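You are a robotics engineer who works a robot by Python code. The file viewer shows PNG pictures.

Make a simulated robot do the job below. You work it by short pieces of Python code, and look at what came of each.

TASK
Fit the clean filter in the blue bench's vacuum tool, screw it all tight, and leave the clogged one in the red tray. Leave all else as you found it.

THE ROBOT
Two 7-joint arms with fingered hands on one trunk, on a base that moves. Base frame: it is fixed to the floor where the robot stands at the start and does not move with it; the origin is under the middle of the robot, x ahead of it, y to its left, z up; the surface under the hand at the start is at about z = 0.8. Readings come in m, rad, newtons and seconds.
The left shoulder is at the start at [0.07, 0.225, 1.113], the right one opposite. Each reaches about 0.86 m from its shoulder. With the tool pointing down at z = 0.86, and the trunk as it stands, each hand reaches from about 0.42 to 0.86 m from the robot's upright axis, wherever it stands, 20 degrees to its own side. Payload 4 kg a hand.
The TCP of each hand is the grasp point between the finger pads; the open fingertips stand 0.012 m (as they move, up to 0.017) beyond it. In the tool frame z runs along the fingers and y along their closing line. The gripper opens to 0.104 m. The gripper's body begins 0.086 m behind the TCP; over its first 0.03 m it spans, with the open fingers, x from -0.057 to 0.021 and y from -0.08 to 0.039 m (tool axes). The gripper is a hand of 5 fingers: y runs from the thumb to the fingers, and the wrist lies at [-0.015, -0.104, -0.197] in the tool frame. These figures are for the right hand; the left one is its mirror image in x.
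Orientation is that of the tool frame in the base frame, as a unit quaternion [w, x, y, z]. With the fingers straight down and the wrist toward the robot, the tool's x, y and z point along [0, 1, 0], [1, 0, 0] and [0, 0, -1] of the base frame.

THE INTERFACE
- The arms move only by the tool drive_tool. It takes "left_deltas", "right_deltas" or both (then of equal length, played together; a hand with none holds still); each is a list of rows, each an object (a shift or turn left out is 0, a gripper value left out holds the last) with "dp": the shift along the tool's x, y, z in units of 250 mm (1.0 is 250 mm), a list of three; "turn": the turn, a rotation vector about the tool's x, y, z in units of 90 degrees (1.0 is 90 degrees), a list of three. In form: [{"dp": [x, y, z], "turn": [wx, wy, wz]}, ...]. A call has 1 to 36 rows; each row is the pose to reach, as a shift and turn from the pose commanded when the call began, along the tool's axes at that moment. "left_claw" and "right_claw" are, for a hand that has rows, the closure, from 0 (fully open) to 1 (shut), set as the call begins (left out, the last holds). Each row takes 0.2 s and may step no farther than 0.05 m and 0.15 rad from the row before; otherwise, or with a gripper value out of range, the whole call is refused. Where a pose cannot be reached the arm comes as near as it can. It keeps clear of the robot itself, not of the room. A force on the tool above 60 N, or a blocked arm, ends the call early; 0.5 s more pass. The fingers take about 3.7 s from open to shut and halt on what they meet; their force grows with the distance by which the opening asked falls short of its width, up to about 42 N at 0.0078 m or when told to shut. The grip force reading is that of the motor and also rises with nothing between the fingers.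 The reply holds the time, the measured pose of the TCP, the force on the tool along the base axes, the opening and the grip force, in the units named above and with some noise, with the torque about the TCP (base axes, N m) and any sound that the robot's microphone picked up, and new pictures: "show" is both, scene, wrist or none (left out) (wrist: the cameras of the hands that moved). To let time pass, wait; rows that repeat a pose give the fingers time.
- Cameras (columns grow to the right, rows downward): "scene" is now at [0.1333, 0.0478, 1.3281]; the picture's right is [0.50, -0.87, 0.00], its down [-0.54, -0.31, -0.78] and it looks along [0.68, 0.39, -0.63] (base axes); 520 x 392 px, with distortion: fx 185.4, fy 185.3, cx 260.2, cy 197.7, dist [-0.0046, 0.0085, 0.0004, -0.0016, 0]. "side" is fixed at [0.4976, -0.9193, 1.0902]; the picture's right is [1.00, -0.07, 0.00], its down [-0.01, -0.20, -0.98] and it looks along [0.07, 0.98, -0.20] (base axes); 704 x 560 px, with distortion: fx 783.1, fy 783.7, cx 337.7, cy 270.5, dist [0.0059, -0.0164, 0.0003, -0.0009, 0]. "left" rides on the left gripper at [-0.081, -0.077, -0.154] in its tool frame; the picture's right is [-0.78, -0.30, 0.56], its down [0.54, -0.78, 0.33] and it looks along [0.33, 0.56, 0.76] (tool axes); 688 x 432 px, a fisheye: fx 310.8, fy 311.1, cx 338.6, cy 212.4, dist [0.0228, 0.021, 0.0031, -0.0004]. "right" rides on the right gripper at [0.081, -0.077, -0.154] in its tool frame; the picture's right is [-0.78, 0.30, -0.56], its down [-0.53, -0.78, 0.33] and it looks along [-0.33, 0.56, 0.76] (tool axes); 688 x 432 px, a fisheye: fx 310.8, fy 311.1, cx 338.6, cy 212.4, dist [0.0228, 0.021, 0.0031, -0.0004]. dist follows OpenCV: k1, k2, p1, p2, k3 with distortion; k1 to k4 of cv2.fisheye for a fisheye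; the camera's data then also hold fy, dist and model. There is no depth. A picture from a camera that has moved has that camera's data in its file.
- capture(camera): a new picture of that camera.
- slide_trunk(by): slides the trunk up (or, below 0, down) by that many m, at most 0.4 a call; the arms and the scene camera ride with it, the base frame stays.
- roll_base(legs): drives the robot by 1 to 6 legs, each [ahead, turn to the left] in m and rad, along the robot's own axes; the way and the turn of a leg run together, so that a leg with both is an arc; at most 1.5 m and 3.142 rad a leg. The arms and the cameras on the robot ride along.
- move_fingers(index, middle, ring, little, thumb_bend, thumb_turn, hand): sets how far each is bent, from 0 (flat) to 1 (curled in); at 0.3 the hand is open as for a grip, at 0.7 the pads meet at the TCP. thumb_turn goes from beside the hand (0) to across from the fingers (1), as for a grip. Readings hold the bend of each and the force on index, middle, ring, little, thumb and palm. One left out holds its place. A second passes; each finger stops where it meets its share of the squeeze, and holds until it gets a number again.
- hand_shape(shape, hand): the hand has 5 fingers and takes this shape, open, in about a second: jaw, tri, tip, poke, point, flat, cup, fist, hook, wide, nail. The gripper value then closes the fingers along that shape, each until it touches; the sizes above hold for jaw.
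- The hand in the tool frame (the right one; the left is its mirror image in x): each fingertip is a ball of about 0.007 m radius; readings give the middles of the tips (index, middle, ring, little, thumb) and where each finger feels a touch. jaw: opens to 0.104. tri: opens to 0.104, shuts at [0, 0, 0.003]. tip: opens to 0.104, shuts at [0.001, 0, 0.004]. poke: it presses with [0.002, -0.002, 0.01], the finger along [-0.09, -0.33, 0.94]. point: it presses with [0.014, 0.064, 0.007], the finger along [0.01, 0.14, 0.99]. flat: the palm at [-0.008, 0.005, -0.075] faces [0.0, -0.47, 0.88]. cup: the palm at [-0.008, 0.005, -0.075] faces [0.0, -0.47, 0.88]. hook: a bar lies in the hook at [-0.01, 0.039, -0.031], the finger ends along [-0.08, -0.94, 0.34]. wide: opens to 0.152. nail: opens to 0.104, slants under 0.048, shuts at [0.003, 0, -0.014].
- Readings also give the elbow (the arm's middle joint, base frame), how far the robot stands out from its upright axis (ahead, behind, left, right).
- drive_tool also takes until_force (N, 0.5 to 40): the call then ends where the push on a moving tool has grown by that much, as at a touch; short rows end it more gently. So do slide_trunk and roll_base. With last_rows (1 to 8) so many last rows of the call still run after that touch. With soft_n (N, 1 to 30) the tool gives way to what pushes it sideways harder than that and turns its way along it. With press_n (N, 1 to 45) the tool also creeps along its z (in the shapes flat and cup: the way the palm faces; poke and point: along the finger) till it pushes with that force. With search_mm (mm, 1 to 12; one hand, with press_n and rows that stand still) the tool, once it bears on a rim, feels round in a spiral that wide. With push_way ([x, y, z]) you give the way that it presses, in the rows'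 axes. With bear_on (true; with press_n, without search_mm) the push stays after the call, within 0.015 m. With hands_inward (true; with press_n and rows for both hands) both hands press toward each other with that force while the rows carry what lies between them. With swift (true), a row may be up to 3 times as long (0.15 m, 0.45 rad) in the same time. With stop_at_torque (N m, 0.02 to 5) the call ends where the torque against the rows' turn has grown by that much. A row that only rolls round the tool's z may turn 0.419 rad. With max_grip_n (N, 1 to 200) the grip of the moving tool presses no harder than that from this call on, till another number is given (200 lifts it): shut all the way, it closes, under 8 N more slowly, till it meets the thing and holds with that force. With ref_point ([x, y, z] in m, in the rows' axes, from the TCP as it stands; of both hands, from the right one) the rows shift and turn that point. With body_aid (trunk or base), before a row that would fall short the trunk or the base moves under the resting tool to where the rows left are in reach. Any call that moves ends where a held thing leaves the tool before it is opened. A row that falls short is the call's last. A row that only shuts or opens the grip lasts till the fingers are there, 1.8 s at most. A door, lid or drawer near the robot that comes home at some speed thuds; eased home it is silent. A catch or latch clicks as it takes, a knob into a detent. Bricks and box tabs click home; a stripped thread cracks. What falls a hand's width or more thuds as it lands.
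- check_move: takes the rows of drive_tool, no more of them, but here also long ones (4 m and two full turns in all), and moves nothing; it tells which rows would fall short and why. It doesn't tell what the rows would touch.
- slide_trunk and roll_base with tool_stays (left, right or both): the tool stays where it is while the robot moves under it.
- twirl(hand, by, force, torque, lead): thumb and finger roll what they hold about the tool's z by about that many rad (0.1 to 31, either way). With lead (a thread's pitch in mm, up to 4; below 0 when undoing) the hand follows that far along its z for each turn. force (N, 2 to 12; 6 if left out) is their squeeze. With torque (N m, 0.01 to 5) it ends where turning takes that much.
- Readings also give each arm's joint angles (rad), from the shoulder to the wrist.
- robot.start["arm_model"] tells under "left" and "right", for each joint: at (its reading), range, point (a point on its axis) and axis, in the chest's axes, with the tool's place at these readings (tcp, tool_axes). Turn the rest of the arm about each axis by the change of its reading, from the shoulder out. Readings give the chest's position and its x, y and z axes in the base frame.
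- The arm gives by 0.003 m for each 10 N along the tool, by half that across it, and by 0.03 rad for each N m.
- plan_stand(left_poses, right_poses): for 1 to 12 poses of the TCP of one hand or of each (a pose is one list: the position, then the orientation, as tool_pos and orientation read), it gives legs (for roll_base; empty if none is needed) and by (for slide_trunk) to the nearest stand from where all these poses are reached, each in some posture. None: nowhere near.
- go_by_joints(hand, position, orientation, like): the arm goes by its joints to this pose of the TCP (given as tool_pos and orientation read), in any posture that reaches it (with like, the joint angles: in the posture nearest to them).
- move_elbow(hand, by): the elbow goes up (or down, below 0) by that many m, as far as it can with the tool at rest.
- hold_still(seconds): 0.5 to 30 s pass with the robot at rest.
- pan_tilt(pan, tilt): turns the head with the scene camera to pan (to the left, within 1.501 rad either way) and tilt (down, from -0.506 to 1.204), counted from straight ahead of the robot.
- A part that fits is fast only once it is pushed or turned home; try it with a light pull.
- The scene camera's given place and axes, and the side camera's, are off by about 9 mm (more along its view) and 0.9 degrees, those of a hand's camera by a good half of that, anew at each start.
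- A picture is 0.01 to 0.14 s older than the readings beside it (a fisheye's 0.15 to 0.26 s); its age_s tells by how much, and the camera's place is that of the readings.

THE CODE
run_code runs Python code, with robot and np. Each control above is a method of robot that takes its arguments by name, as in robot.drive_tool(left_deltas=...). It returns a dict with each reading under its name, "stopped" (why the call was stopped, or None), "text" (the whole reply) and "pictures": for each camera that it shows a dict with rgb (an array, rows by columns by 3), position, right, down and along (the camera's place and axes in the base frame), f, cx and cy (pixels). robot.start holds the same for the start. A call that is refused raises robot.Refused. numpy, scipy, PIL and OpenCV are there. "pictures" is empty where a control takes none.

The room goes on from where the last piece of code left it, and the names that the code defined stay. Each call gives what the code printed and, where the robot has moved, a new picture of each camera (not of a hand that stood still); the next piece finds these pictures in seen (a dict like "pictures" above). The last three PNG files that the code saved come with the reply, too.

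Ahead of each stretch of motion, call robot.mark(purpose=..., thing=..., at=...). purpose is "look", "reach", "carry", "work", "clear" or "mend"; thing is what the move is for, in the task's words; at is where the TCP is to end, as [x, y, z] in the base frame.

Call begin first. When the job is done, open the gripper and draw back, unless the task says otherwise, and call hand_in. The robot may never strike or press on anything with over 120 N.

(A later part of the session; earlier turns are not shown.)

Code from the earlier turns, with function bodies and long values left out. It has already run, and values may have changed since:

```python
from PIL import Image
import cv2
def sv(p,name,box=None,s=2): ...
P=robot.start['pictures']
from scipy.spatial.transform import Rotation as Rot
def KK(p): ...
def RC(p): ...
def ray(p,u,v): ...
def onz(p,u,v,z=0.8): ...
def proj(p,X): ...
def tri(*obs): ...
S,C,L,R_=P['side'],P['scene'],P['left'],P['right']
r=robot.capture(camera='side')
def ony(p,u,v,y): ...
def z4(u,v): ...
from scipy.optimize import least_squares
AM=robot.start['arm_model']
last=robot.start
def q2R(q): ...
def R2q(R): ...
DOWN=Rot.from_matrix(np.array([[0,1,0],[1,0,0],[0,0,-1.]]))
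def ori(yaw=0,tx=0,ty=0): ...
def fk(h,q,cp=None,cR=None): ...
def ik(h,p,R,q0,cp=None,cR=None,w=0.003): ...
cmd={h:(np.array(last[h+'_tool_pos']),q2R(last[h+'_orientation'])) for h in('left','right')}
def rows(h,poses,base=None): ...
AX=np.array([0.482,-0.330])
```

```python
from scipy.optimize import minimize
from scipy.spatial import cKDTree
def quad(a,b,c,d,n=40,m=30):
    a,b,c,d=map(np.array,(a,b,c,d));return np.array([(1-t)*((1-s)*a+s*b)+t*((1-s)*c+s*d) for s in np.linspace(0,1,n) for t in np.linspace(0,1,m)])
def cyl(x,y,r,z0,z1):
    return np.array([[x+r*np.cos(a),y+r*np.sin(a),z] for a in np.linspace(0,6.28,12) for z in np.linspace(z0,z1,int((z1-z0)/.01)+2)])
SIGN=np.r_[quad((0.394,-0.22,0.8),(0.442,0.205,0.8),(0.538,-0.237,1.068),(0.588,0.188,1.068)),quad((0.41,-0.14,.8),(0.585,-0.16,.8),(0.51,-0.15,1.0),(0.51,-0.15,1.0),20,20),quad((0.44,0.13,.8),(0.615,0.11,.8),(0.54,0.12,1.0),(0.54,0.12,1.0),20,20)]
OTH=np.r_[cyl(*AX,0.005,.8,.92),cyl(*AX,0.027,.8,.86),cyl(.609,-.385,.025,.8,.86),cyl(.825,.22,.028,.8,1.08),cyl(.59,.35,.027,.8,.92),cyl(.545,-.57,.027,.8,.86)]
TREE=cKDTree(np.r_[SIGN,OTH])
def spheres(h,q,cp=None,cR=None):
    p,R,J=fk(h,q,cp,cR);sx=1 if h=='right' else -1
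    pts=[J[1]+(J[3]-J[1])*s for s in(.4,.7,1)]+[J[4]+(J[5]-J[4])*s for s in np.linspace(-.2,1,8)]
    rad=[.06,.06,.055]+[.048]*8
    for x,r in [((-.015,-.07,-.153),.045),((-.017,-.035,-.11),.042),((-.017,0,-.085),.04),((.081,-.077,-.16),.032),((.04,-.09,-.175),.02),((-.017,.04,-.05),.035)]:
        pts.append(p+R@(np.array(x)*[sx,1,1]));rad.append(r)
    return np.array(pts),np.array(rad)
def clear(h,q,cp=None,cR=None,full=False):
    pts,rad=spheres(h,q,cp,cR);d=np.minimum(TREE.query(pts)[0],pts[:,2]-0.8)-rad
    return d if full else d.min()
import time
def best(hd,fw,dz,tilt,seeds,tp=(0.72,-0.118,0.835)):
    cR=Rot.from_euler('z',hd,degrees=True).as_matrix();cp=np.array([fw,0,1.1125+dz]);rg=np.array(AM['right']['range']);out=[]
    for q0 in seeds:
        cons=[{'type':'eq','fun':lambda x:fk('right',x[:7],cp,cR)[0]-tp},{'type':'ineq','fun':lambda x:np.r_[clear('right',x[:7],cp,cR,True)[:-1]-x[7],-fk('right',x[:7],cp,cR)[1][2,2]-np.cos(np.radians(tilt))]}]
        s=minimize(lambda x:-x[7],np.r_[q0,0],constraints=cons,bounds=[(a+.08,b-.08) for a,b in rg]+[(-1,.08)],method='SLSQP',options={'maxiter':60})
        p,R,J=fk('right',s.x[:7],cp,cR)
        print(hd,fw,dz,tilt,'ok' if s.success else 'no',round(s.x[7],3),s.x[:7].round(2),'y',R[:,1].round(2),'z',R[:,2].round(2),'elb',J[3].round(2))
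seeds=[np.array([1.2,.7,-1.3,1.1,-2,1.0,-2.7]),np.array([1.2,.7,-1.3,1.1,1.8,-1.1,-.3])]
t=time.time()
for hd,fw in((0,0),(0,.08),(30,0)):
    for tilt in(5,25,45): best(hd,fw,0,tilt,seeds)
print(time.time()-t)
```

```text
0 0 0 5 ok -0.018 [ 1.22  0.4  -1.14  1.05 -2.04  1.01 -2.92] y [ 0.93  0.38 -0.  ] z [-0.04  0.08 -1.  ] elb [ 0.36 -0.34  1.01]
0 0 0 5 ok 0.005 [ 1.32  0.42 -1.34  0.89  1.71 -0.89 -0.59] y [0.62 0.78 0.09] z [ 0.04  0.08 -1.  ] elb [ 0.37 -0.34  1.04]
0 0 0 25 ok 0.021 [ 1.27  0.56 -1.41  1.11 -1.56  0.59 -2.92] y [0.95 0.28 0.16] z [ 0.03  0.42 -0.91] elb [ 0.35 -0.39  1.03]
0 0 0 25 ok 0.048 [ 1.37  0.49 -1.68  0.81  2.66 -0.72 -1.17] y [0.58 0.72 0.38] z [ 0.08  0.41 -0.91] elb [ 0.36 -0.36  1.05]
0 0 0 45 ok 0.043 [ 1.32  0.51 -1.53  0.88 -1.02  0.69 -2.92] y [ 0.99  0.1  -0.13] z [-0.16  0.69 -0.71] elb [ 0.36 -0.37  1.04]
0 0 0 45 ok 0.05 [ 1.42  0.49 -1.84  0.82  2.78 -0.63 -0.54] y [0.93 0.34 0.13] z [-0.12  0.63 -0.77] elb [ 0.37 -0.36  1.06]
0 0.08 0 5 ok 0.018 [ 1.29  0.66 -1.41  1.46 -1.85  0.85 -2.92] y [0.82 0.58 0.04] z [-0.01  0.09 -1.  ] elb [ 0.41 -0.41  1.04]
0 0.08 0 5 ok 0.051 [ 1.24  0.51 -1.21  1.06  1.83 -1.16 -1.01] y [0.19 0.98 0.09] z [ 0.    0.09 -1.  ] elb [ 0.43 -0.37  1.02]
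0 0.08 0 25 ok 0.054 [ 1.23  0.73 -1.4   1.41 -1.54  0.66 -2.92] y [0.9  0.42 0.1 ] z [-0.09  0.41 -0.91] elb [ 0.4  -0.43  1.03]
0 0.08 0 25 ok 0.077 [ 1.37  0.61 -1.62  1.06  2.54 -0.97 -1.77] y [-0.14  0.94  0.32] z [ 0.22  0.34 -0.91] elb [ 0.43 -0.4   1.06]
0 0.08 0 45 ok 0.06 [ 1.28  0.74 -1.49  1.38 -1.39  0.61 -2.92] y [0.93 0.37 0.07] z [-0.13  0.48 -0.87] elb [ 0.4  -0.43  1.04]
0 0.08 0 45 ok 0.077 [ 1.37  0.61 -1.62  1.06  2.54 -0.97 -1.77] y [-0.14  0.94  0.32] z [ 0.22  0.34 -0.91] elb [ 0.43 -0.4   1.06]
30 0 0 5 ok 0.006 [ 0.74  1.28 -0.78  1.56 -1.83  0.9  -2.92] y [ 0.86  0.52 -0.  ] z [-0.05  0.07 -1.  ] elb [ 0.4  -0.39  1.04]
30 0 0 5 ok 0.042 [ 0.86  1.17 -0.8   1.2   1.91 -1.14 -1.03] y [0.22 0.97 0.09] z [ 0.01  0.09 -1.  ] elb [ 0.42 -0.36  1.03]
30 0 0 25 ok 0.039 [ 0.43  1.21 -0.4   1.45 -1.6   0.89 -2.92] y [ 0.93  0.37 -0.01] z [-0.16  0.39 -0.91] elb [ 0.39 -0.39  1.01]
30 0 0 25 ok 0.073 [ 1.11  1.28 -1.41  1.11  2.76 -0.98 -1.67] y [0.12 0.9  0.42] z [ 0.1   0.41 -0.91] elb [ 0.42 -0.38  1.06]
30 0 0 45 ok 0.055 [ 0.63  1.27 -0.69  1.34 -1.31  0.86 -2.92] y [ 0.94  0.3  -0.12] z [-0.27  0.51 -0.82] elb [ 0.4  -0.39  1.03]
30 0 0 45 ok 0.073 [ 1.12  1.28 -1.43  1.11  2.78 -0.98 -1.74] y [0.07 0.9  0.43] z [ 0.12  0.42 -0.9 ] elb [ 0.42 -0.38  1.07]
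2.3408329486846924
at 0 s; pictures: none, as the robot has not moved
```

```python
for hd,fw,dz in((0,.08,0),(0,.08,.12),(0,.12,0),(0,.12,.12),(0,.16,0),(0,.16,.2),(-15,.14,0)):
    for tilt in(5,15): best(hd,fw,dz,tilt,seeds[:1])
def maxclear(h,p,R,q0,cp,cR,mg=.06):
    rg=np.array(AM[h]['range']);Rm=R.as_matrix()
    def eq(x):
        a,b,_=fk(h,x[:7],cp,cR);return np.r_[a-p,.2*Rot.from_matrix(b@Rm.T).as_rotvec()]
    s=minimize(lambda x:-x[7]+.002*np.sum((x[:7]-q0)**2),np.r_[q0,0],constraints=[{'type':'eq','fun':eq},{'type':'ineq','fun':lambda x:clear(h,x[:7],cp,cR,True)[:-1][np.r_[0:13,14,15]]-x[7]}],bounds=[(a+mg,b-mg) for a,b in rg]+[(-1,.06)],method='SLSQP',options={'maxiter':80})
    return s.x[:7],s.x[7],np.linalg.norm(eq(s.x))
for hd,fw,dz in((0,0,0),(0,.08,0),(0,.08,.12),(0,.12,.12),(-15,.08,0),(-15,.14,0)):
    cR=Rot.from_euler('z',hd,degrees=True).as_matrix();cp=np.array([fw,0,1.1125+dz]);print('--',hd,fw,dz)
    for y in(-35,0,15,30):
        q,c,e=maxclear('right',np.r_[AX,.91],ori(y),np.array([1.15,1.39,-1.1,2.19,-2.06,1.21,-2.3]),cp,cR);print(' R',y,round(c,3),round(e,4),q.round(2))
    for y in(-30,-50,-70):
        q,c,e=maxclear('left',np.r_[AX,.89],ori(y),np.array([1.3,0,1,1,1.5,-1,1.]),cp,cR);print(' L',y,round(c,3),round(e,4),q.round(2))
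```

```text
0 0.08 0 5 ok 0.018 [ 1.29  0.66 -1.41  1.46 -1.85  0.85 -2.92] y [0.82 0.58 0.04] z [-0.01  0.09 -1.  ] elb [ 0.41 -0.41  1.04]
0 0.08 0 15 ok 0.037 [ 1.26  0.71 -1.41  1.46 -1.72  0.72 -2.92] y [0.85 0.51 0.11] z [-0.03  0.26 -0.97] elb [ 0.4  -0.43  1.04]
0 0.08 0.12 5 ok 0.027 [ 1.67  0.3  -2.49  1.24 -1.23  0.25 -2.92] y [ 0.82  0.57 -0.09] z [-0.07 -0.04 -1.  ] elb [ 0.47 -0.31  1.25]
0 0.08 0.12 15 ok 0.02 [ 1.2   0.64 -1.7   1.31 -1.74  0.33 -2.92] y [0.85 0.5  0.17] z [ 0.04  0.26 -0.97] elb [ 0.41 -0.41  1.13]
0 0.12 0 5 ok 0.034 [ 1.2   0.73 -1.31  1.62 -1.9   0.91 -2.92] y [0.78 0.62 0.04] z [-0.02  0.08 -1.  ] elb [ 0.43 -0.43  1.02]
0 0.12 0 15 ok 0.052 [ 1.14  0.76 -1.25  1.59 -1.77  0.83 -2.92] y [0.83 0.56 0.08] z [-0.08  0.25 -0.97] elb [ 0.42 -0.44  1.01]
0 0.12 0.12 5 ok 0.044 [ 1.71  0.37 -2.49  1.4  -1.35  0.21 -2.92] y [ 0.74  0.66 -0.09] z [-0.07 -0.05 -1.  ] elb [ 0.5  -0.33  1.26]
0 0.12 0.12 15 ok 0.061 [ 1.71  0.29 -2.49  1.29 -1.12  0.41 -2.92] y [ 0.81  0.52 -0.25] z [-0.24 -0.09 -0.97] elb [ 0.51 -0.31  1.26]
0 0.16 0 5 ok 0.048 [ 1.22  0.81 -1.36  1.76 -1.87  0.89 -2.92] y [0.73 0.68 0.03] z [-0.03  0.08 -1.  ] elb [ 0.46 -0.45  1.03]
0 0.16 0 15 ok 0.065 [ 1.1   0.82 -1.22  1.71 -1.77  0.9  -2.92] y [0.79 0.61 0.04] z [-0.13  0.23 -0.97] elb [ 0.45 -0.45  1.01]
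0 0.16 0.2 5 ok 0.06 [ 1.52  0.39 -2.49  1.36 -1.71  0.06 -2.66] y [ 0.72  0.69 -0.05] z [-0.09  0.01 -1.  ] elb [ 0.54 -0.34  1.28]
0 0.16 0.2 15 ok 0.077 [ 1.55  0.29 -2.49  1.31 -1.56  0.32 -2.57] y [ 0.8   0.53 -0.26] z [-0.23 -0.12 -0.97] elb [ 0.55 -0.31  1.29]
-15 0.14 0 5 ok 0.02 [ 1.24  0.38 -1.36  1.46 -1.95  0.93 -2.92] y [0.82 0.57 0.05] z [-0.    0.09 -1.  ] elb [ 0.41 -0.41  1.02]
-15 0.14 0 15 ok 0.04 [ 1.31  0.43 -1.5   1.44 -1.71  0.73 -2.92] y [0.85 0.52 0.11] z [-0.04  0.26 -0.97] elb [ 0.41 -0.43  1.04]
-- 0 0 0
 R -35 0.034 0.0 [ 1.19  1.2  -1.15  2.21 -2.29  1.68 -1.63]
 R 0 0.06 0.0 [ 1.13  1.39 -1.11  2.19 -2.09  1.18 -2.29]
 R 15 0.06 0.0 [ 1.13  1.43 -1.11  2.12 -1.9   1.03 -2.65]
 R 30 0.06 0.0385 [ 2.45  1.48 -2.51  2.08 -1.71  0.73 -2.94]
 L -30 0.046 0.0864 [ 1.66 -0.34 -1.57  1.22  1.18 -1.06  1.21]
 L -50 0.06 0.6244 [-1.09  2.51  0.85  2.13  2.35 -1.18 -1.28]
 L -70 -0.025 0.7734 [ 0.6  -0.07  0.44  1.01  2.8  -1.95 -0.34]
-- 0 0.08 0
 R -35 0.044 0.052 [ 0.24  0.92  0.01  2.45 -2.54  1.87 -2.15]
 R 0 0.06 0.0 [ 1.07  1.64 -1.11  2.44 -2.09  1.1  -2.19]
 R 15 0.06 0.0 [ 1.07  1.69 -1.12  2.38 -1.89  0.92 -2.58]
 R 30 0.06 0.0132 [ 0.16  1.95 -0.39  2.31 -1.57  0.49 -2.94]
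 L -30 0.06 0.5785 [ 2.16  1.53 -2.    2.45  2.16 -1.09 -0.59]
 L -50 0.029 0.3197 [ 2.22  0.38 -2.51  2.39  2.8   0.69 -0.76]
 L -70 -0.028 0.7432 [ 0.49 -0.13  0.37  1.26  2.8  -1.95 -0.18]
-- 0 0.08 0.12
 R -35 0.034 0.0 [ 0.53  1.29 -0.96  2.38 -2.68  1.54 -1.46]
 R 0 0.06 0.0 [ 0.78  1.54 -1.28  2.34 -2.58  0.89 -1.96]
 R 15 0.06 0.0 [ 0.78  1.58 -1.27  2.28 -2.38  0.67 -2.34]
 R 30 0.06 0.0 [ 0.89  1.59 -1.36  2.2  -2.01  0.55 -2.9 ]
 L -30 -0.012 0.0605 [ 1.06 -0.34 -1.57  1.32  0.42 -1.38  1.2 ]
 L -50 0.06 0.8199 [ 1.5   2.37 -1.85  2.45  2.33 -1.95 -1.15]
 L -70 -0.009 0.7839 [ 0.45 -0.13  0.43  1.25  2.8  -1.95 -0.18]
-- 0 0.12 0.12
 R -35 0.06 0.1137 [-0.04  0.89  0.15  2.45 -2.53  1.68 -2.3 ]
 R 0 -0.026 0.0733 [ 0.62  1.62 -0.89  2.45 -2.27  0.97 -2.11]
 R 15 0.06 0.0 [ 0.61  1.7  -1.21  2.39 -2.53  0.6  -2.2 ]
 R 30 0.06 0.0 [ 0.62  1.71 -1.19  2.3  -2.13  0.45 -2.78]
 L -30 0.06 1.0789 [ 2.44  2.51 -1.3   1.38  1.85 -1.95 -2.12]
 L -50 0.06 0.4305 [ 1.2   1.18 -1.95  2.45  2.53 -0.13 -1.01]
 L -70 -0.008 0.7719 [ 0.4  -0.16  0.4   1.37  2.8  -1.95 -0.1 ]
-- -15 0.08 0
 R -35 0.034 0.0 [ 1.23  0.94 -1.21  2.29 -2.32  1.77 -1.63]
 R 0 0.06 0.0 [ 1.17  1.14 -1.13  2.26 -2.13  1.29 -2.29]
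 R 15 0.06 0.0 [ 1.17  1.18 -1.13  2.2  -1.95  1.14 -2.64]
 R 30 0.06 0.0133 [ 2.32  1.12 -2.48  2.15 -1.57  0.56 -2.94]
 L -30 -0.06 0.7838 [-0.39  0.13 -0.87  2.01  2.8  -1.95  0.41]
 L -50 0.06 0.8799 [ 0.27  2.41 -1.15  2.45  1.82 -1.08 -1.89]
 L -70 -0.047 0.6711 [ 0.48  0.1   0.22  1.05  2.8  -1.95 -0.17]
-- -15 0.14 0
 R -35 0.036 0.0649 [ 0.37  0.74 -0.1   2.45 -2.58  1.93 -2.3 ]
 R 0 0.048 0.0211 [ 0.93  1.37 -0.9   2.45 -2.09  1.25 -2.27]
 R 15 0.06 0.0 [ 1.13  1.37 -1.12  2.39 -1.93  1.08 -2.6 ]
 R 30 0.06 0.0104 [ 2.42  1.35 -2.51  2.33 -1.66  0.73 -2.94]
 L -30 -0.004 0.3951 [ 1.16  1.27 -1.75  2.45  2.64 -0.17 -1.41]
 L -50 0.024 0.0 [ 2.12 -0.34 -2.08  1.63  1.33 -0.75  1.6 ]
 L -70 0.058 0.5607 [ 1.43  1.67 -1.88  2.45  2.36 -1.22 -0.98]
at 0 s; pictures: none, as the robot has not moved
```

```python
from scipy.interpolate import PchipInterpolator
def path(h,wps,v=0.04,w=0.12,n=None):
    ps=[cmd[h][0]]+[np.array(p,float) for p,_ in wps];R0=cmd[h][1]
    Rs=[R0]
    for _,R in wps: Rs.append(Rs[-1] if R is None else R)
    X=np.array([np.r_[p,(R0.inv()*R).as_rotvec()] for p,R in zip(ps,Rs)])
    d=[max(np.linalg.norm(X[i+1,:3]-X[i,:3])/v,(Rs[i].inv()*Rs[i+1]).magnitude()/w,1e-3) for i in range(len(wps))]
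    s=np.r_[0,np.cumsum(d)];f=PchipInterpolator(s,X)
    n=n or int(min(36,max(2,np.ceil(s[-1]*1.15+2))))
    k=np.arange(n);prof=np.minimum(1,np.minimum(k+1,n-k)/3.);u=np.cumsum(prof)/prof.sum()*s[-1]
    return [(x[:3],R0*Rot.from_rotvec(x[3:])) for x in f(u)]
LOG=[]
def upd(r,hs=('right',),pr=True):
    global last
    last=r;LOG.append(r)
    if pr:
        print('t',r['time'],'stopped:',r['stopped'])
        for h in hs:
            e=(q2R(r[h+'_orientation'])*DOWN.inv()).as_euler('xyz',degrees=True).round(1)
            print(' ',h,r[h+'_tool_pos'],e,'F',r[h+'_force'],'T',r[h+'_torque'],'gap',r[h+'_finger_gap'],'gf',r[h+'_grasp_force'],r[h+'_finger forces'])
        for k in r:
            if k not in robot.start: print('  ',k,':',r[k])
    return r
def sync(h): cmd[h]=(np.array(last[h+'_tool_pos']),q2R(last[h+'_orientation']))
def drive(ps,claw=None,pr=True,**kw):
    a={}
    for h,poses in ps.items():
        a[h+'_deltas']=rows(h,poses)
        c=claw.get(h) if isinstance(claw,dict) else claw
        if c is not None:a[h+'_claw']=c
    r=robot.drive_tool(**a,**kw);upd(r,tuple(ps),pr)
    for h,poses in ps.items():
        if r['stopped'] or 'press_n' in kw or 'soft_n' in kw: sync(h)
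        else: cmd[h]=(np.array(poses[-1][0],float),poses[-1][1])
    return r
def go(h,wps,claw=None,v=0.04,w=0.12,n=None,hold=0,**kw):
    ps=path(h,wps,v,w,n);return drive({h:ps+[ps[-1]]*hold},claw,**kw)
def cap(c,n=1):
    ps=[robot.capture(camera=c)['pictures'][c] for i in range(n)];p=dict(ps[-1])
    p['rgb']=np.mean([q['rgb'] for q in ps],0).round().astype(np.uint8);p['rd']=last;p['cam']=c;return p
for k in P: P[k]['rd']=robot.start;P[k]['cam']=k
wp=[([0.422,-0.07,1.05],ori(0)),([0.428,-0.22,1.06],ori(0)),([0.465,-0.315,1.03],ori(0)),([0.482,-0.328,0.985],ori(0))]
print(robot.check_move(right_deltas=rows('right',path('right',wp)))['text'])
robot.mark(purpose='reach',thing="vacuum tool's housing",at=[0.482,-0.328,0.985])
r=go('right',wp)
r=upd(robot.hand_shape(shape='tip',hand='right'))
r=upd(robot.pan_tilt(pan=-0.62,tilt=0.75));print(r['text'])
```

```text
every row is in reach
right fingertips at the last pose, as now bent (base frame): [[0.541, -0.323, 0.982], [0.542, -0.34, 0.981], [0.542, -0.357, 0.985], [0.54, -0.372, 1.004], [0.424, -0.329, 0.983]]
t 3.1 stopped: None
  right [0.4822, -0.328, 0.9832] [0.1 0.1 0. ] F [0.6, -0.4, 0.2] T [0.0, -0.02, 0.05] gap 0.1035 gf 0.0 [0.0, 0.0, 0.1, 0.1, 0.0, 0.0]
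   right joints allow a turn about the tool's z of : [5.585, -0.349]
t 4.0 stopped: None
  right [0.482, -0.3279, 0.9835] [0.1 0.1 0. ] F [0.5, 0.2, 0.4] T [0.0, 0.01, -0.01] gap 0.1031 gf 0.1 [0.0, 0.0, 0.0, 0.0, 0.1, 0.0]
t 5.8 stopped: None
  right [0.4821, -0.3279, 0.9835] [0.1 0.1 0. ] F [-0.3, 0.5, 0.3] T [-0.04, 0.0, 0.03] gap 0.1038 gf 0.1 [0.1, 0.0, 0.1, 0.1, 0.1, 0.0]
time: 5.8
left_tool_pos: [0.3903, 0.4564, 0.9996]
left_orientation: [0.0, 0.707, 0.707, -0.001]
left_force: [0.6, 0.5, 0.1]
left_torque: [0.01, 0.02, 0.0]
left_finger_gap: 0.1037
left_grasp_force: 0.0
left_shape: jaw
left_bend: [0.3, 0.3, 0.3, 0.3, 0.3, 0.97]
left_finger forces: [0.1, 0.0, 0.1, 0.0, 0.0, 0.0]
left_fingertips: [[-0.0065, 0.0574, 0.0023], [0.0104, 0.0578, 0.0039], [0.0273, 0.0593, -0.0001], [0.0434, 0.0563, -0.0193], [-0.0004, -0.0583, 0.0014]]
left_joint angles: [-0.182, 1.155, 0.819, 2.154, 1.311, -1.679, 0.262]
left_elbow: [0.0629, 0.5311, 0.991]
right_tool_pos: [0.4821, -0.3279, 0.9835]
right_orientation: [-0.001, 0.707, 0.707, 0.0]
right_force: [-0.3, 0.5, 0.3]
right_torque: [-0.04, 0.0, 0.03]
right_finger_gap: 0.1038
right_grasp_force: 0.1
right_shape: tip
right_bend: [0.3, 0.93, 0.95, 0.96, 0.3, 0.97]
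right_finger forces: [0.1, 0.0, 0.1, 0.1, 0.1, 0.0]
right_fingertips: [[-0.0002, 0.0581, 0.0021], [-0.009, -0.0048, -0.0468], [-0.0249, -0.0071, -0.0548], [-0.0367, -0.0092, -0.0615], [0.0006, -0.0601, 0.002]]
right_joint angles: [1.574, 1.382, -1.332, 2.162, -1.894, 1.314, -2.334]
right_elbow: [0.1509, -0.5467, 1.1207]
trunk travel left (down, up): [-0.608, 0.332]
robot x, y, heading: [0.0029, 0.0001, 0.0]
stands out: [0.549, 0.27, 0.602, 0.615]
chest position: [0.001, -0.0008, 1.1122]
chest axes: [[1.0, 0.0, -0.0001], [0.0, 1.0, 0.0], [0.0001, 0.0, 1.0]]
head pan, tilt: [-0.618, 0.752]
at 6 s; pictures: scene, right, side
```

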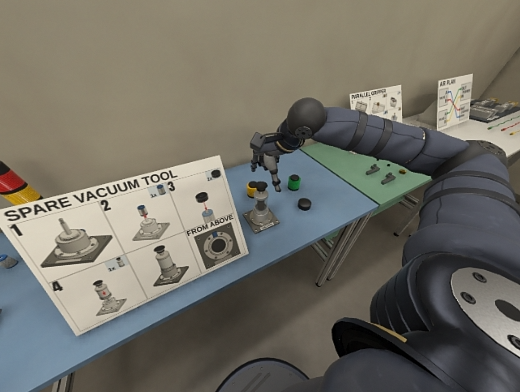

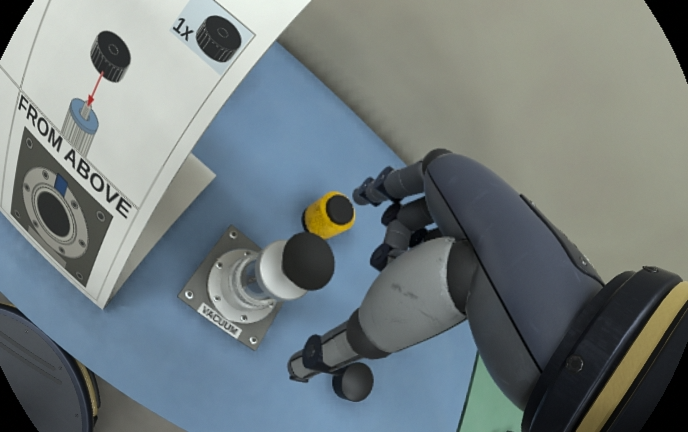

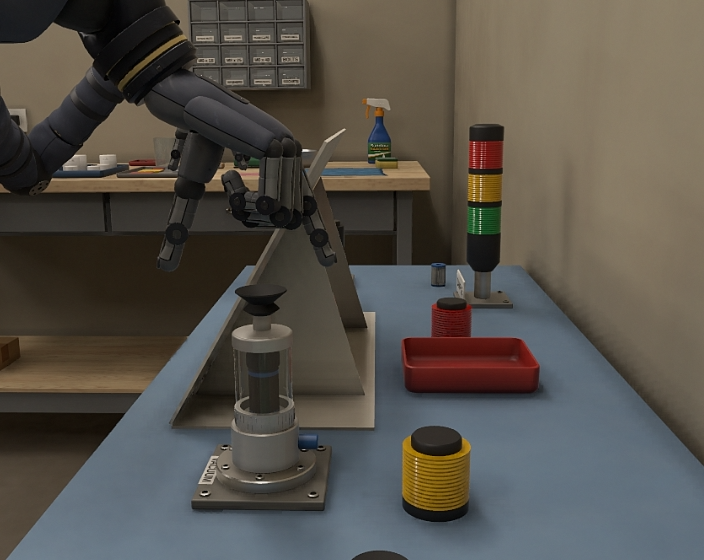

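```python
from PIL import ImageDraw
def tips(h,r=None):
    r=r or last;return np.array(r[h+'_tool_pos'])+q2R(r[h+'_orientation']).apply(r[h+'_fingertips'])
def zoom(p,name,box,s=5,pts=None,gamma=.75,grid=10,uv=None):
    a=(255*(p['rgb']/255.)**gamma).astype(np.uint8)
    im=Image.fromarray(a).crop(box);im=im.resize((im.width*s,im.height*s),Image.BICUBIC);d=ImageDraw.Draw(im)
    T=lambda u,v:((u-box[0]+.5)*s,(v-box[1]+.5)*s)
    for u in range(-(-box[0]//grid)*grid,box[2],grid):
        x=T(u,0)[0];d.line([x,0,x,6],fill='yellow');d.text((x-8,8),str(u),fill='yellow')
    for v in range(-(-box[1]//grid)*grid,box[3],grid):
        y=T(0,v)[1];d.line([0,y,6,y],fill='yellow');d.text((8,y-5),str(v),fill='yellow')
    Q=[] if pts is None else list(proj(p,pts))
    if uv is not None:Q+=list(uv)
    for u,v in Q:
        x,y=T(u,v);d.ellipse([x-1.5,y-1.5,x+1.5,y+1.5],fill='red')
    im.save(name)
S1,R1,C1=cap('side',4),cap('right',4),cap('scene',4)
zoom(S1,'a.png',(140,170,360,360),5,tips('right'))
zoom(R1,'b.png',(170,160,420,410),5,tips('right'))
zoom(C1,'c.png',(180,130,340,280),7,tips('right'))
print(tips('right'),proj(S1,tips('right')),proj(R1,tips('right')))
```

```text
[[ 0.5402 -0.3281  0.9813]
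 [ 0.4774 -0.337   1.0303]
 [ 0.4751 -0.3529  1.0383]
 [ 0.473  -0.3647  1.045 ]
 [ 0.422  -0.3273  0.9816]] [[337.5185 256.8997]
 [253.6929 195.0291]
 [249.5244 186.2223]
 [245.6731 178.2384]
 [182.1453 258.4   ]] [[359.0936 197.7792]
 [398.8147 266.2544]
 [430.221  280.996 ]
 [453.7761 291.8636]
 [299.9012 361.959 ]]
at 6 s; pictures: a.png, b.png, c.png
```

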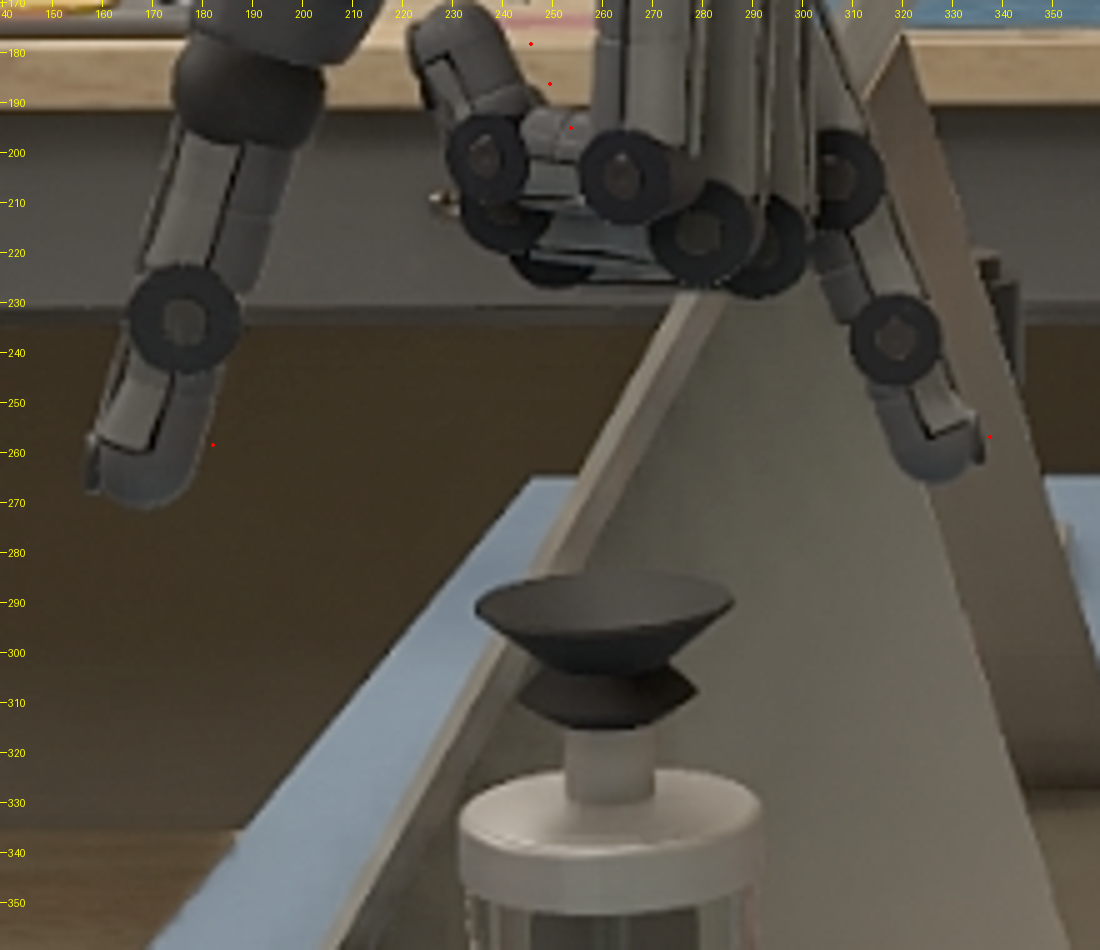

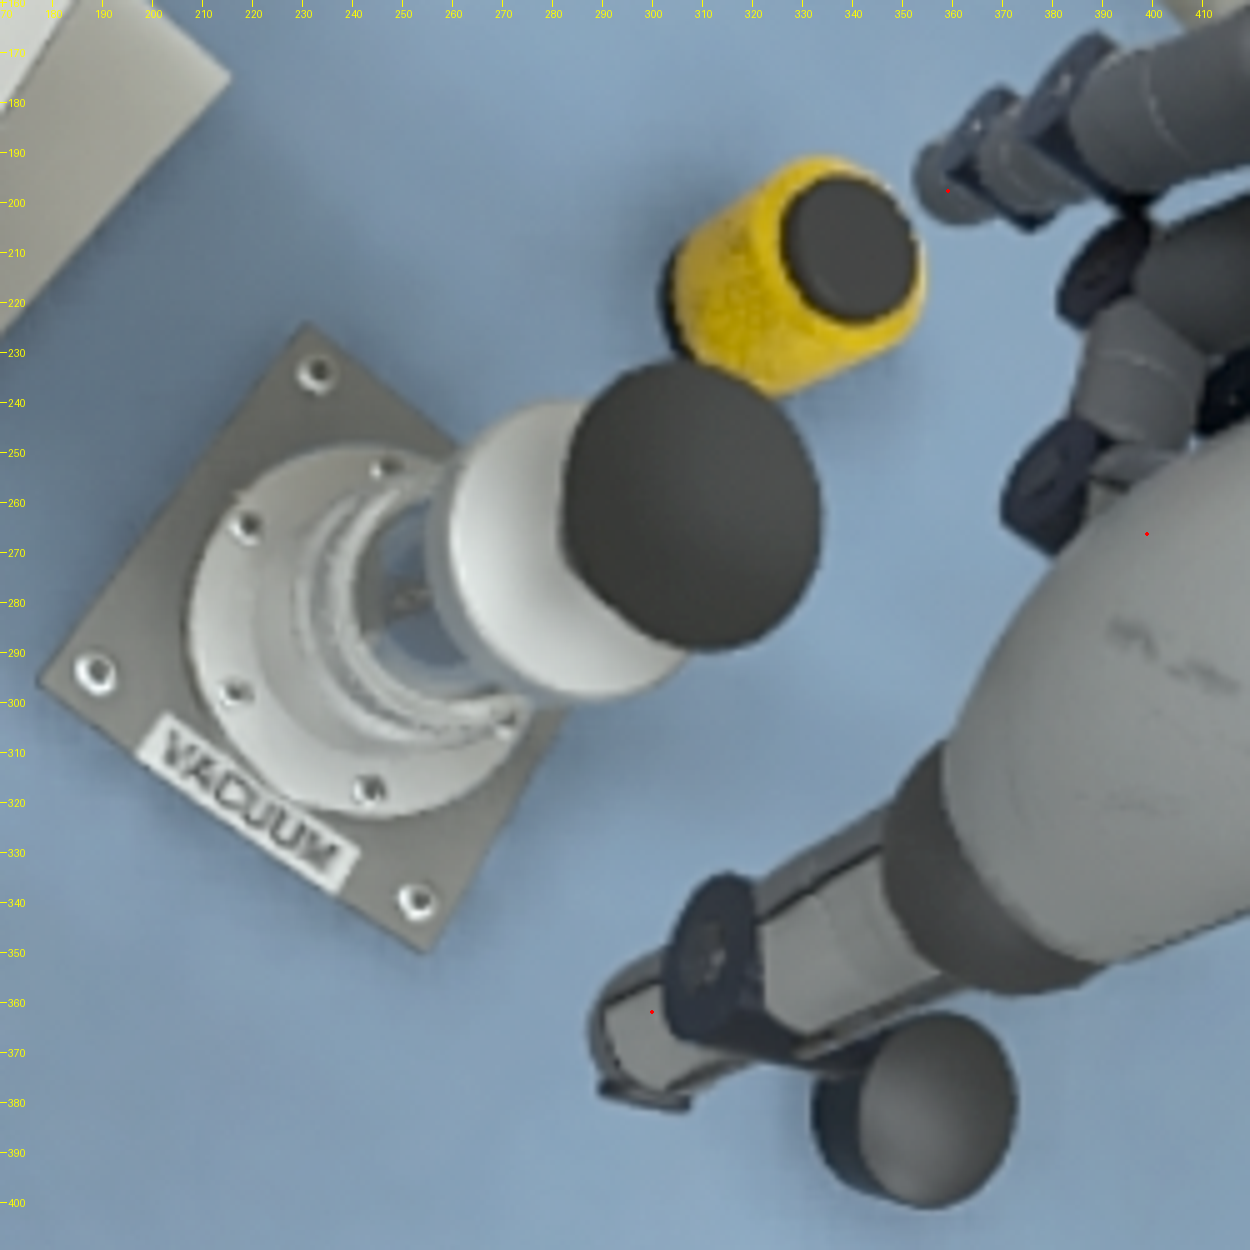

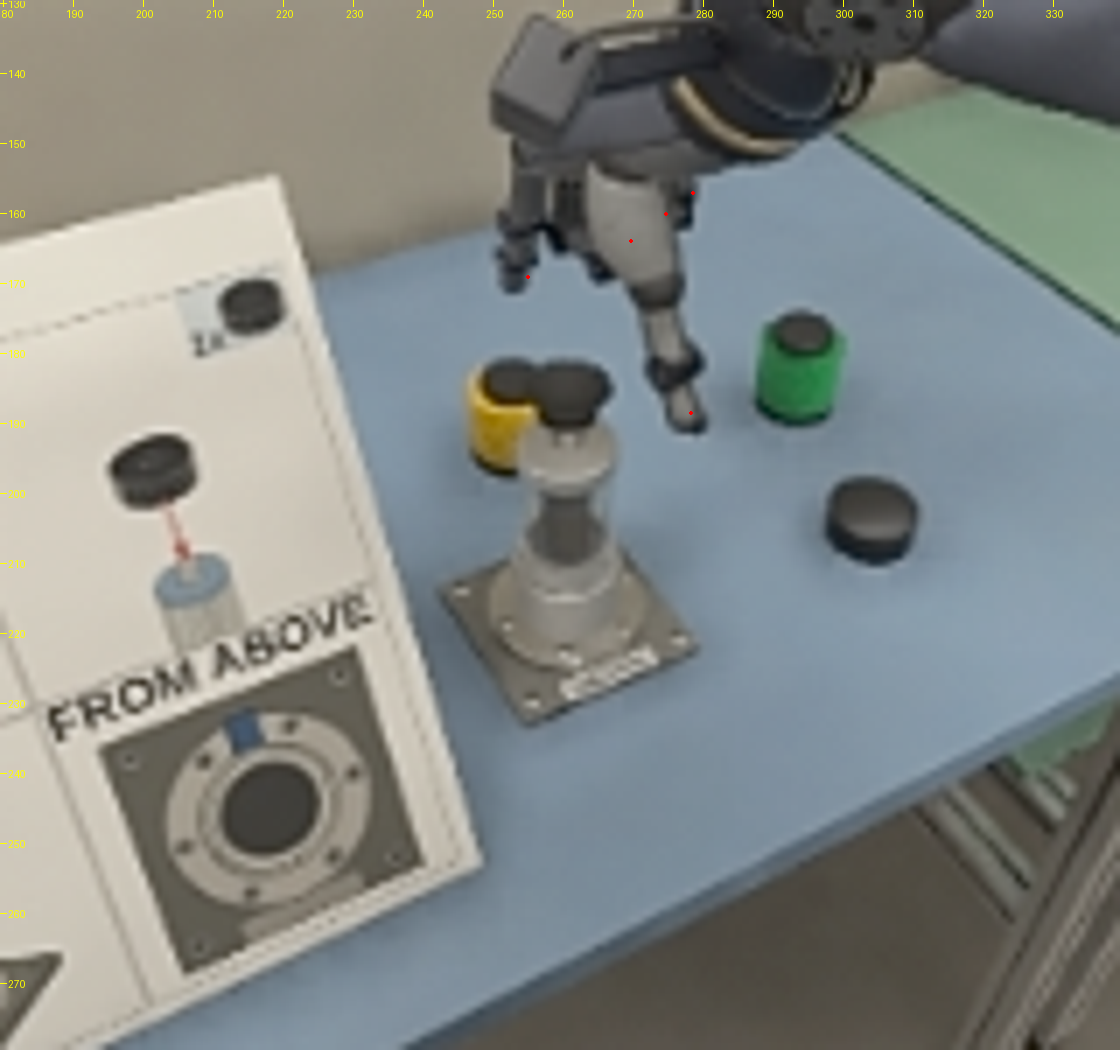

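```python
CAL={c:np.zeros(6) for c in('side','scene','left','right')}
def cor(p,x=None):
    x=CAL[p['cam']] if x is None else x;R=RC(p);q=dict(p);q['position']=p['position']+R@x[:3];R=R@cv2.Rodrigues(x[3:].copy())[0]
    q['right'],q['down'],q['along']=R.T;return q
KNOWN=[(S1,tips('right')[0],(326.5,257.0),.8),(S1,tips('right')[4],(168.8,260.5),1),(R1,tips('right')[0],(361.4,195.5),1),(R1,tips('right')[4],(300.5,365.5),2),(C1,tips('right')[0],(252.8,169.3),.6),(C1,tips('right')[4],(277.6,189),.6)]
OBS={'cup':[(S1,260.4,290.4),(R1,308,260.6),(C1,261,184.2)],
's--':[(S1,204.5,492.5),(R1,253,339.8),(C1,276.5,221)],'s+-':[(S1,312.5,493.5)],'s-+':[(S1,225,446.5),(R1,188.6,293.8),(C1,255.3,230),(C,464.7,353.2)],'s++':[(S1,320.3,447.5),(R1,232.8,234),(C1,245.3,214)],
'c--':[(S1,191.3,500.7),(R1,254.7,350.3),(R_,433,388)],'c+-':[(S1,323.8,502.5)],'c-+':[(S1,217.5,443.3),(R1,176.5,296)],'c++':[(S1,331.3,445.3),(R1,230.7,223.8)],
'sb':[(S1,374.3,427.7),(R1,215.8,175)],'sb2':[(S1,375,311.5),(L,508,47)],'yel':[(S1,436.2,436.8),(R1,340.5,209),(C1,252.5,183.5)],
'clean':[(S,438.3,264.5),(C,270.2,185.8),(L,373.7,56)],'signfar':[(C,266,257.5),(R_,74,174),(L,589,141),(C1,77.5,335)],'signnear':[(C,428.5,362),(R_,357,387),(C1,248.3,253),(R1,104,309)],'signtop':[(S,343,128),(C,298,166.5)]}
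def BA():
    cs=list(CAL);ns=list(OBS)
    X0=[tri(*[(cor(p),u,v) for p,u,v in OBS[n]])[0] if len(OBS[n])>1 else onz(cor(OBS[n][0][0]),*OBS[n][0][1:],0.808) for n in ns]
    def f(x):
        cal={c:x[6*i:6*i+6] for i,c in enumerate(cs)};X=dict(zip(ns,x[24:].reshape(-1,3)));r=[];cc={}
        def g(p):
            if id(p) not in cc: cc[id(p)]=cor(p,cal[p['cam']])
            return cc[id(p)]
        for c in cs:
            k=1 if c in('side','scene') else .55
            r+=list(cal[c]/(k*np.array([.006,.006,.009,.01,.01,.01])))
        for p,Y,uv,s in KNOWN: r+=list((proj(g(p),Y)[0]-uv)/s)
        for n in ns:
            for p,u,v in OBS[n]: r+=list((proj(g(p),X[n])[0]-(u,v))/.7)
        for k in 'sc':
            Q=np.array([X[k+a] for a in('--','+-','++','-+')]);m=Q.mean(0)
            r+=list((Q[:,2]-m[2])/.0002)+list((m[:2]-X['cup'][:2])/.0003)
            for i in range(3):
                a=Q[i]-m;b=Q[i+1]-m;r+=[(b[0]+a[1])/.0002,(b[1]-a[0])/.0002]
        return np.array(r)
    s=least_squares(f,np.r_[np.concatenate([CAL[c] for c in cs]),np.ravel(X0)],loss='soft_l1',x_scale=.001)
    for i,c in enumerate(cs):CAL[c]=s.x[6*i:6*i+6];print(c,CAL[c])
    sd=np.sqrt(np.diag(np.linalg.pinv(s.jac.T@s.jac)))[24:].reshape(-1,3)
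    X=dict(zip(ns,s.x[24:].reshape(-1,3)))
    for n,d in zip(ns,sd):print(n,X[n],d,[np.round(proj(cor(p),X[n])[0]-(u,v),1).tolist() for p,u,v in OBS[n]])
    print([np.round(proj(cor(p),Y)[0]-uv,1).tolist() for p,Y,uv,s_ in KNOWN]);return X
X=BA()
print('green',onz(cor(C1),294,177,0.858),'cap',onz(cor(C1),304,202,.818),onz(cor(R1),357,381,.818),'edge',onz(cor(C1),339,226),onz(cor(C1),235,278))
```

```text
side [ 0.002  -0.0038  0.0062 -0.0063  0.0106  0.0121]
scene [ 0.0013 -0.0023  0.0171  0.0022  0.0057  0.0088]
left [-0.0004  0.      0.0125 -0.002  -0.0008 -0.0005]
right [-0.0024 -0.0004  0.0057 -0.0082  0.0061 -0.0101]
cup [ 0.4895 -0.3204  0.9549] [0.0005 0.0007 0.0007] [[0.2, -0.0], [0.1, -0.1], [-0.3, 1.0]]
s-- [ 0.443  -0.3558  0.8067] [0.0007 0.0008 0.0011] [[0.0, -0.2], [-0.2, -0.2], [0.1, -0.0]]
s+- [ 0.5248 -0.3668  0.8068] [0.0007 0.0008 0.0011] [[0.2, 0.3]]
s-+ [ 0.454  -0.274   0.8067] [0.0007 0.0008 0.0011] [[0.1, -0.2], [-0.0, 0.3], [0.5, 0.0], [-0.2, -0.2]]
s++ [ 0.5359 -0.285   0.8067] [0.0007 0.0008 0.0011] [[0.1, -0.1], [-0.1, 0.2], [0.1, -0.1]]
c-- [ 0.4335 -0.3633  0.8045] [0.0007 0.0008 0.0011] [[-0.3, -0.3], [0.1, 0.0], [0.4, 0.5]]
c+- [ 0.5326 -0.3765  0.8046] [0.0007 0.0009 0.0011] [[-0.1, -0.2]]
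c-+ [ 0.4467 -0.2641  0.8046] [0.0007 0.0009 0.0012] [[-0.2, 1.0], [0.1, -0.3]]
c++ [ 0.5458 -0.2774  0.8046] [0.0007 0.0009 0.0011] [[-0.0, 0.2], [-0.1, 0.1]]
sb [ 0.5896 -0.2324  0.8   ] [0.0011 0.0013 0.0015] [[0.1, -0.1], [-0.1, 0.1]]
sb2 [0.6451 0.1824 0.8015] [0.0025 0.0033 0.0027] [[0.0, -0.0], [0.0, 0.0]]
yel [ 0.617  -0.3756  0.8522] [0.001  0.0011 0.0011] [[-0.1, 0.1], [0.1, -0.4], [0.5, 0.2]]
clean [0.7747 0.3542 0.8338] [0.0038 0.0032 0.0032] [[0.1, -0.1], [0.1, 0.0], [0.1, 0.1]]
signfar [0.4543 0.2085 0.8036] [0.0019 0.0021 0.004 ] [[-0.5, -0.7], [0.1, 0.5], [-0.1, -0.1], [-0.2, -0.1]]
signnear [ 0.3987 -0.208   0.8045] [0.0009 0.001  0.0017] [[0.2, 0.2], [-0.2, -0.1], [0.1, -0.3], [-0.1, -0.1]]
signtop [0.6008 0.1871 1.0642] [0.0026 0.0026 0.0021] [[-0.1, 0.2], [0.1, -0.5]]
[[-0.1, -0.1], [0.2, -0.1], [-0.1, 0.1], [-0.6, -0.9], [0.3, 0.1], [-0.4, 0.2]]
green [ 0.5483 -0.5312  0.858 ] cap [ 0.4465 -0.493   0.818 ] [ 0.4439 -0.4948  0.818 ] edge [ 0.3017 -0.5201  0.8   ] [ 0.3579 -0.1367  0.8   ]
at 6 s; pictures: none, as the robot has not moved
```

```python
AX=np.array([0.4895,-0.3204]);ZB=0.7975
SIGN=np.r_[quad((0.399,-0.208,0.8),(0.454,0.208,0.8),(0.546,-0.229,1.065),(0.601,0.188,1.065)),quad((0.42,-0.13,.8),(0.595,-0.15,.8),(0.52,-0.14,1.0),(0.52,-0.14,1.0),20,20),quad((0.45,0.13,.8),(0.625,0.11,.8),(0.55,0.12,1.0),(0.55,0.12,1.0),20,20)]
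OTH=np.r_[cyl(*AX,0.004,.8,.90),cyl(*AX,0.027,.8,.86),cyl(.617,-.376,.025,.8,.855),cyl(.84,.22,.028,.8,1.08),cyl(.60,.35,.027,.8,.92),cyl(.552,-.535,.027,.8,.855)]
TREE=cKDTree(np.r_[SIGN,OTH])
def ik2(h,p,R,q0,cp,cR):
    rg=np.array(AM[h]['range']);Rm=R.as_matrix();q0=np.clip(q0,rg[:,0]+.021,rg[:,1]-.021)
    def f(q):
        a,b,_=fk(h,q,cp,cR);return np.r_[a-p,0.2*Rot.from_matrix(b@Rm.T).as_rotvec(),.002*(q-q0),.003*np.maximum(0,.4-(q-rg[:,0])),.003*np.maximum(0,.4-(rg[:,1]-q))]
    s=least_squares(f,q0,bounds=(rg[:,0]+.02,rg[:,1]-.02),max_nfev=40);return s.x,np.linalg.norm(s.fun[:6])
for dz in (0.2,0.26,0.32):
    cp=np.array([0,0,1.1125+dz]);cR=np.eye(3);q=np.array(last['right_joint angles'])
    for z in np.linspace(.985+dz,.915,6): q,e=ik2('right',np.r_[AX,z],ori(0),q,cp,cR)
    q00=q
    for ys in (range(0,-46,-5),range(5,66,5)):
        q=q00
        for y in ys:
            q,e=ik2('right',np.r_[AX,0.915],ori(y),q,cp,cR)
            if y%15==0:print(dz,y,round(e,4),q.round(2),fk('right',q,cp,cR)[2][3].round(2),round(clear('right',q,cp,cR,True)[:-1].min(),3))
```

```text
0.2 0 0.0 [ 1.02  1.23 -1.59  1.96 -2.63  0.8  -1.93] [ 0.18 -0.53  1.24] 0.061
0.2 -15 0.0 [ 0.98  1.17 -1.54  1.99 -2.71  1.04 -1.66] [ 0.19 -0.52  1.23] 0.061
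0.2 -30 0.0 [ 1.03  1.1  -1.59  1.99 -2.7   1.25 -1.42] [ 0.21 -0.51  1.23] 0.047
0.2 -45 0.0 [ 1.12  1.01 -1.68  1.95 -2.63  1.43 -1.17] [ 0.24 -0.49  1.23] 0.022
0.2 15 0.0 [ 1.08  1.26 -1.65  1.91 -2.44  0.59 -2.31] [ 0.18 -0.53  1.25] 0.061
0.2 30 0.0001 [ 1.29  1.25 -1.89  1.83 -2.04  0.41 -2.84] [ 0.19 -0.53  1.27] 0.061
0.2 45 0.0174 [ 1.78  1.09 -2.55  1.81 -1.89  0.14 -2.98] [ 0.23 -0.51  1.33] 0.059
0.2 60 0.0468 [ 1.76  1.08 -2.55  1.83 -2.1   0.11 -2.98] [ 0.24 -0.51  1.33] 0.046
0.26 0 0.0 [ 0.85  1.14 -1.53  1.83 -2.78  0.73 -1.87] [ 0.19 -0.52  1.27] 0.061
0.26 -15 0.0 [ 0.77  1.08 -1.44  1.85 -2.84  0.97 -1.64] [ 0.19 -0.51  1.25] 0.061
0.26 -30 0.0 [ 0.85  1.02 -1.52  1.85 -2.82  1.18 -1.39] [ 0.21 -0.5   1.25] 0.046
0.26 -45 0.0 [ 1.    0.94 -1.69  1.82 -2.72  1.34 -1.11] [ 0.25 -0.48  1.26] 0.022
0.26 15 0.0 [ 0.87  1.17 -1.55  1.77 -2.58  0.51 -2.25] [ 0.18 -0.52  1.28] 0.061
0.26 30 0.0001 [ 1.16  1.16 -1.89  1.69 -2.19  0.28 -2.73] [ 0.2  -0.52  1.31] 0.061
0.26 45 0.0032 [ 1.6   0.98 -2.55  1.6  -2.84 -0.1  -2.01] [ 0.26 -0.49  1.36] 0.06
0.26 60 0.0182 [ 1.56  0.95 -2.55  1.49 -2.84 -0.32 -2.21] [ 0.27 -0.49  1.35] 0.054
0.32 0 0.0 [ 0.42  0.99 -1.08  1.66 -2.84  0.69 -2.08] [ 0.16 -0.49  1.26] 0.061
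0.32 -15 0.0103 [ 0.79  0.99 -1.56  1.66 -2.84  0.85 -1.6 ] [ 0.21 -0.49  1.29] 0.063
0.32 -30 0.0 [ 1.33  0.78 -2.35  1.68 -2.81  0.96 -0.86] [ 0.3  -0.45  1.36] 0.046
0.32 -45 0.0 [ 1.25  0.76 -2.22  1.65 -2.66  1.13 -0.79] [ 0.3  -0.44  1.34] 0.022
0.32 15 0.0 [ 0.48  1.03 -1.14  1.6  -2.58  0.49 -2.47] [ 0.16 -0.5   1.27] 0.061
0.32 30 0.0001 [ 0.93  1.06 -1.75  1.52 -2.23  0.21 -2.76] [ 0.21 -0.5   1.32] 0.061
0.32 45 0.0001 [ 1.4   0.89 -2.47  1.42 -2.44 -0.17 -2.42] [ 0.28 -0.47  1.38] 0.061
0.32 60 0.0001 [ 1.42  0.81 -2.55  1.3  -2.79 -0.38 -2.21] [ 0.3  -0.46  1.38] 0.061
at 6 s; pictures: none, as the robot has not moved
```

```python
def gp(g): return float(np.clip(1-g/0.104,0,1))
def at(xy,z,yaw,off=(0,0,0)):
    R=ori(yaw);return (np.r_[xy,z]-R.apply(off),R)
HO=(-0.0025,0.0,0)
robot.mark(purpose='reach',thing="vacuum tool's housing",at=list(at(AX,.918,-36,HO)[0]))
upd(robot.hand_shape(shape='jaw',hand='right'),pr=False)
r=go('right',[at(AX,.965,-20,HO),at(AX,.918,-36,HO)],claw=gp(.066),v=.02)
print(r['right_fingertips'],r['right_joint angles'])
S2,R2=cap('side',3),cap('right',3)
zoom(cor(S2),'a.png',(160,200,360,400),5,tips('right'))
zoom(cor(R2),'b.png',(200,160,450,410),4,np.r_[tips('right'),[X[k] for k in X if k[0] in 'sc' and len(k)==3]])
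```

```text
t 9.0 stopped: None
  right [0.492, -0.3189, 0.9182] [  0.2   0.1 -36. ] F [-0.4, -0.9, 0.1] T [0.04, 0.01, -0.01] gap 0.0673 gf 0.0 [0.1, 0.0, 0.0, 0.0, 0.1, 0.0]
   right joints allow a turn about the tool's z of : [4.887, -1.047]
[[0.0062, 0.0396, 0.004], [-0.0118, 0.0407, 0.0042], [-0.0277, 0.0404, 0.0003], [-0.0422, 0.0416, -0.0113], [0.0002, -0.0409, 0.0033]] [1.45, 1.168, -1.424, 2.18, -2.236, 1.656, -1.55]
at 9 s; pictures: scene, right, side, a.png, b.png
```

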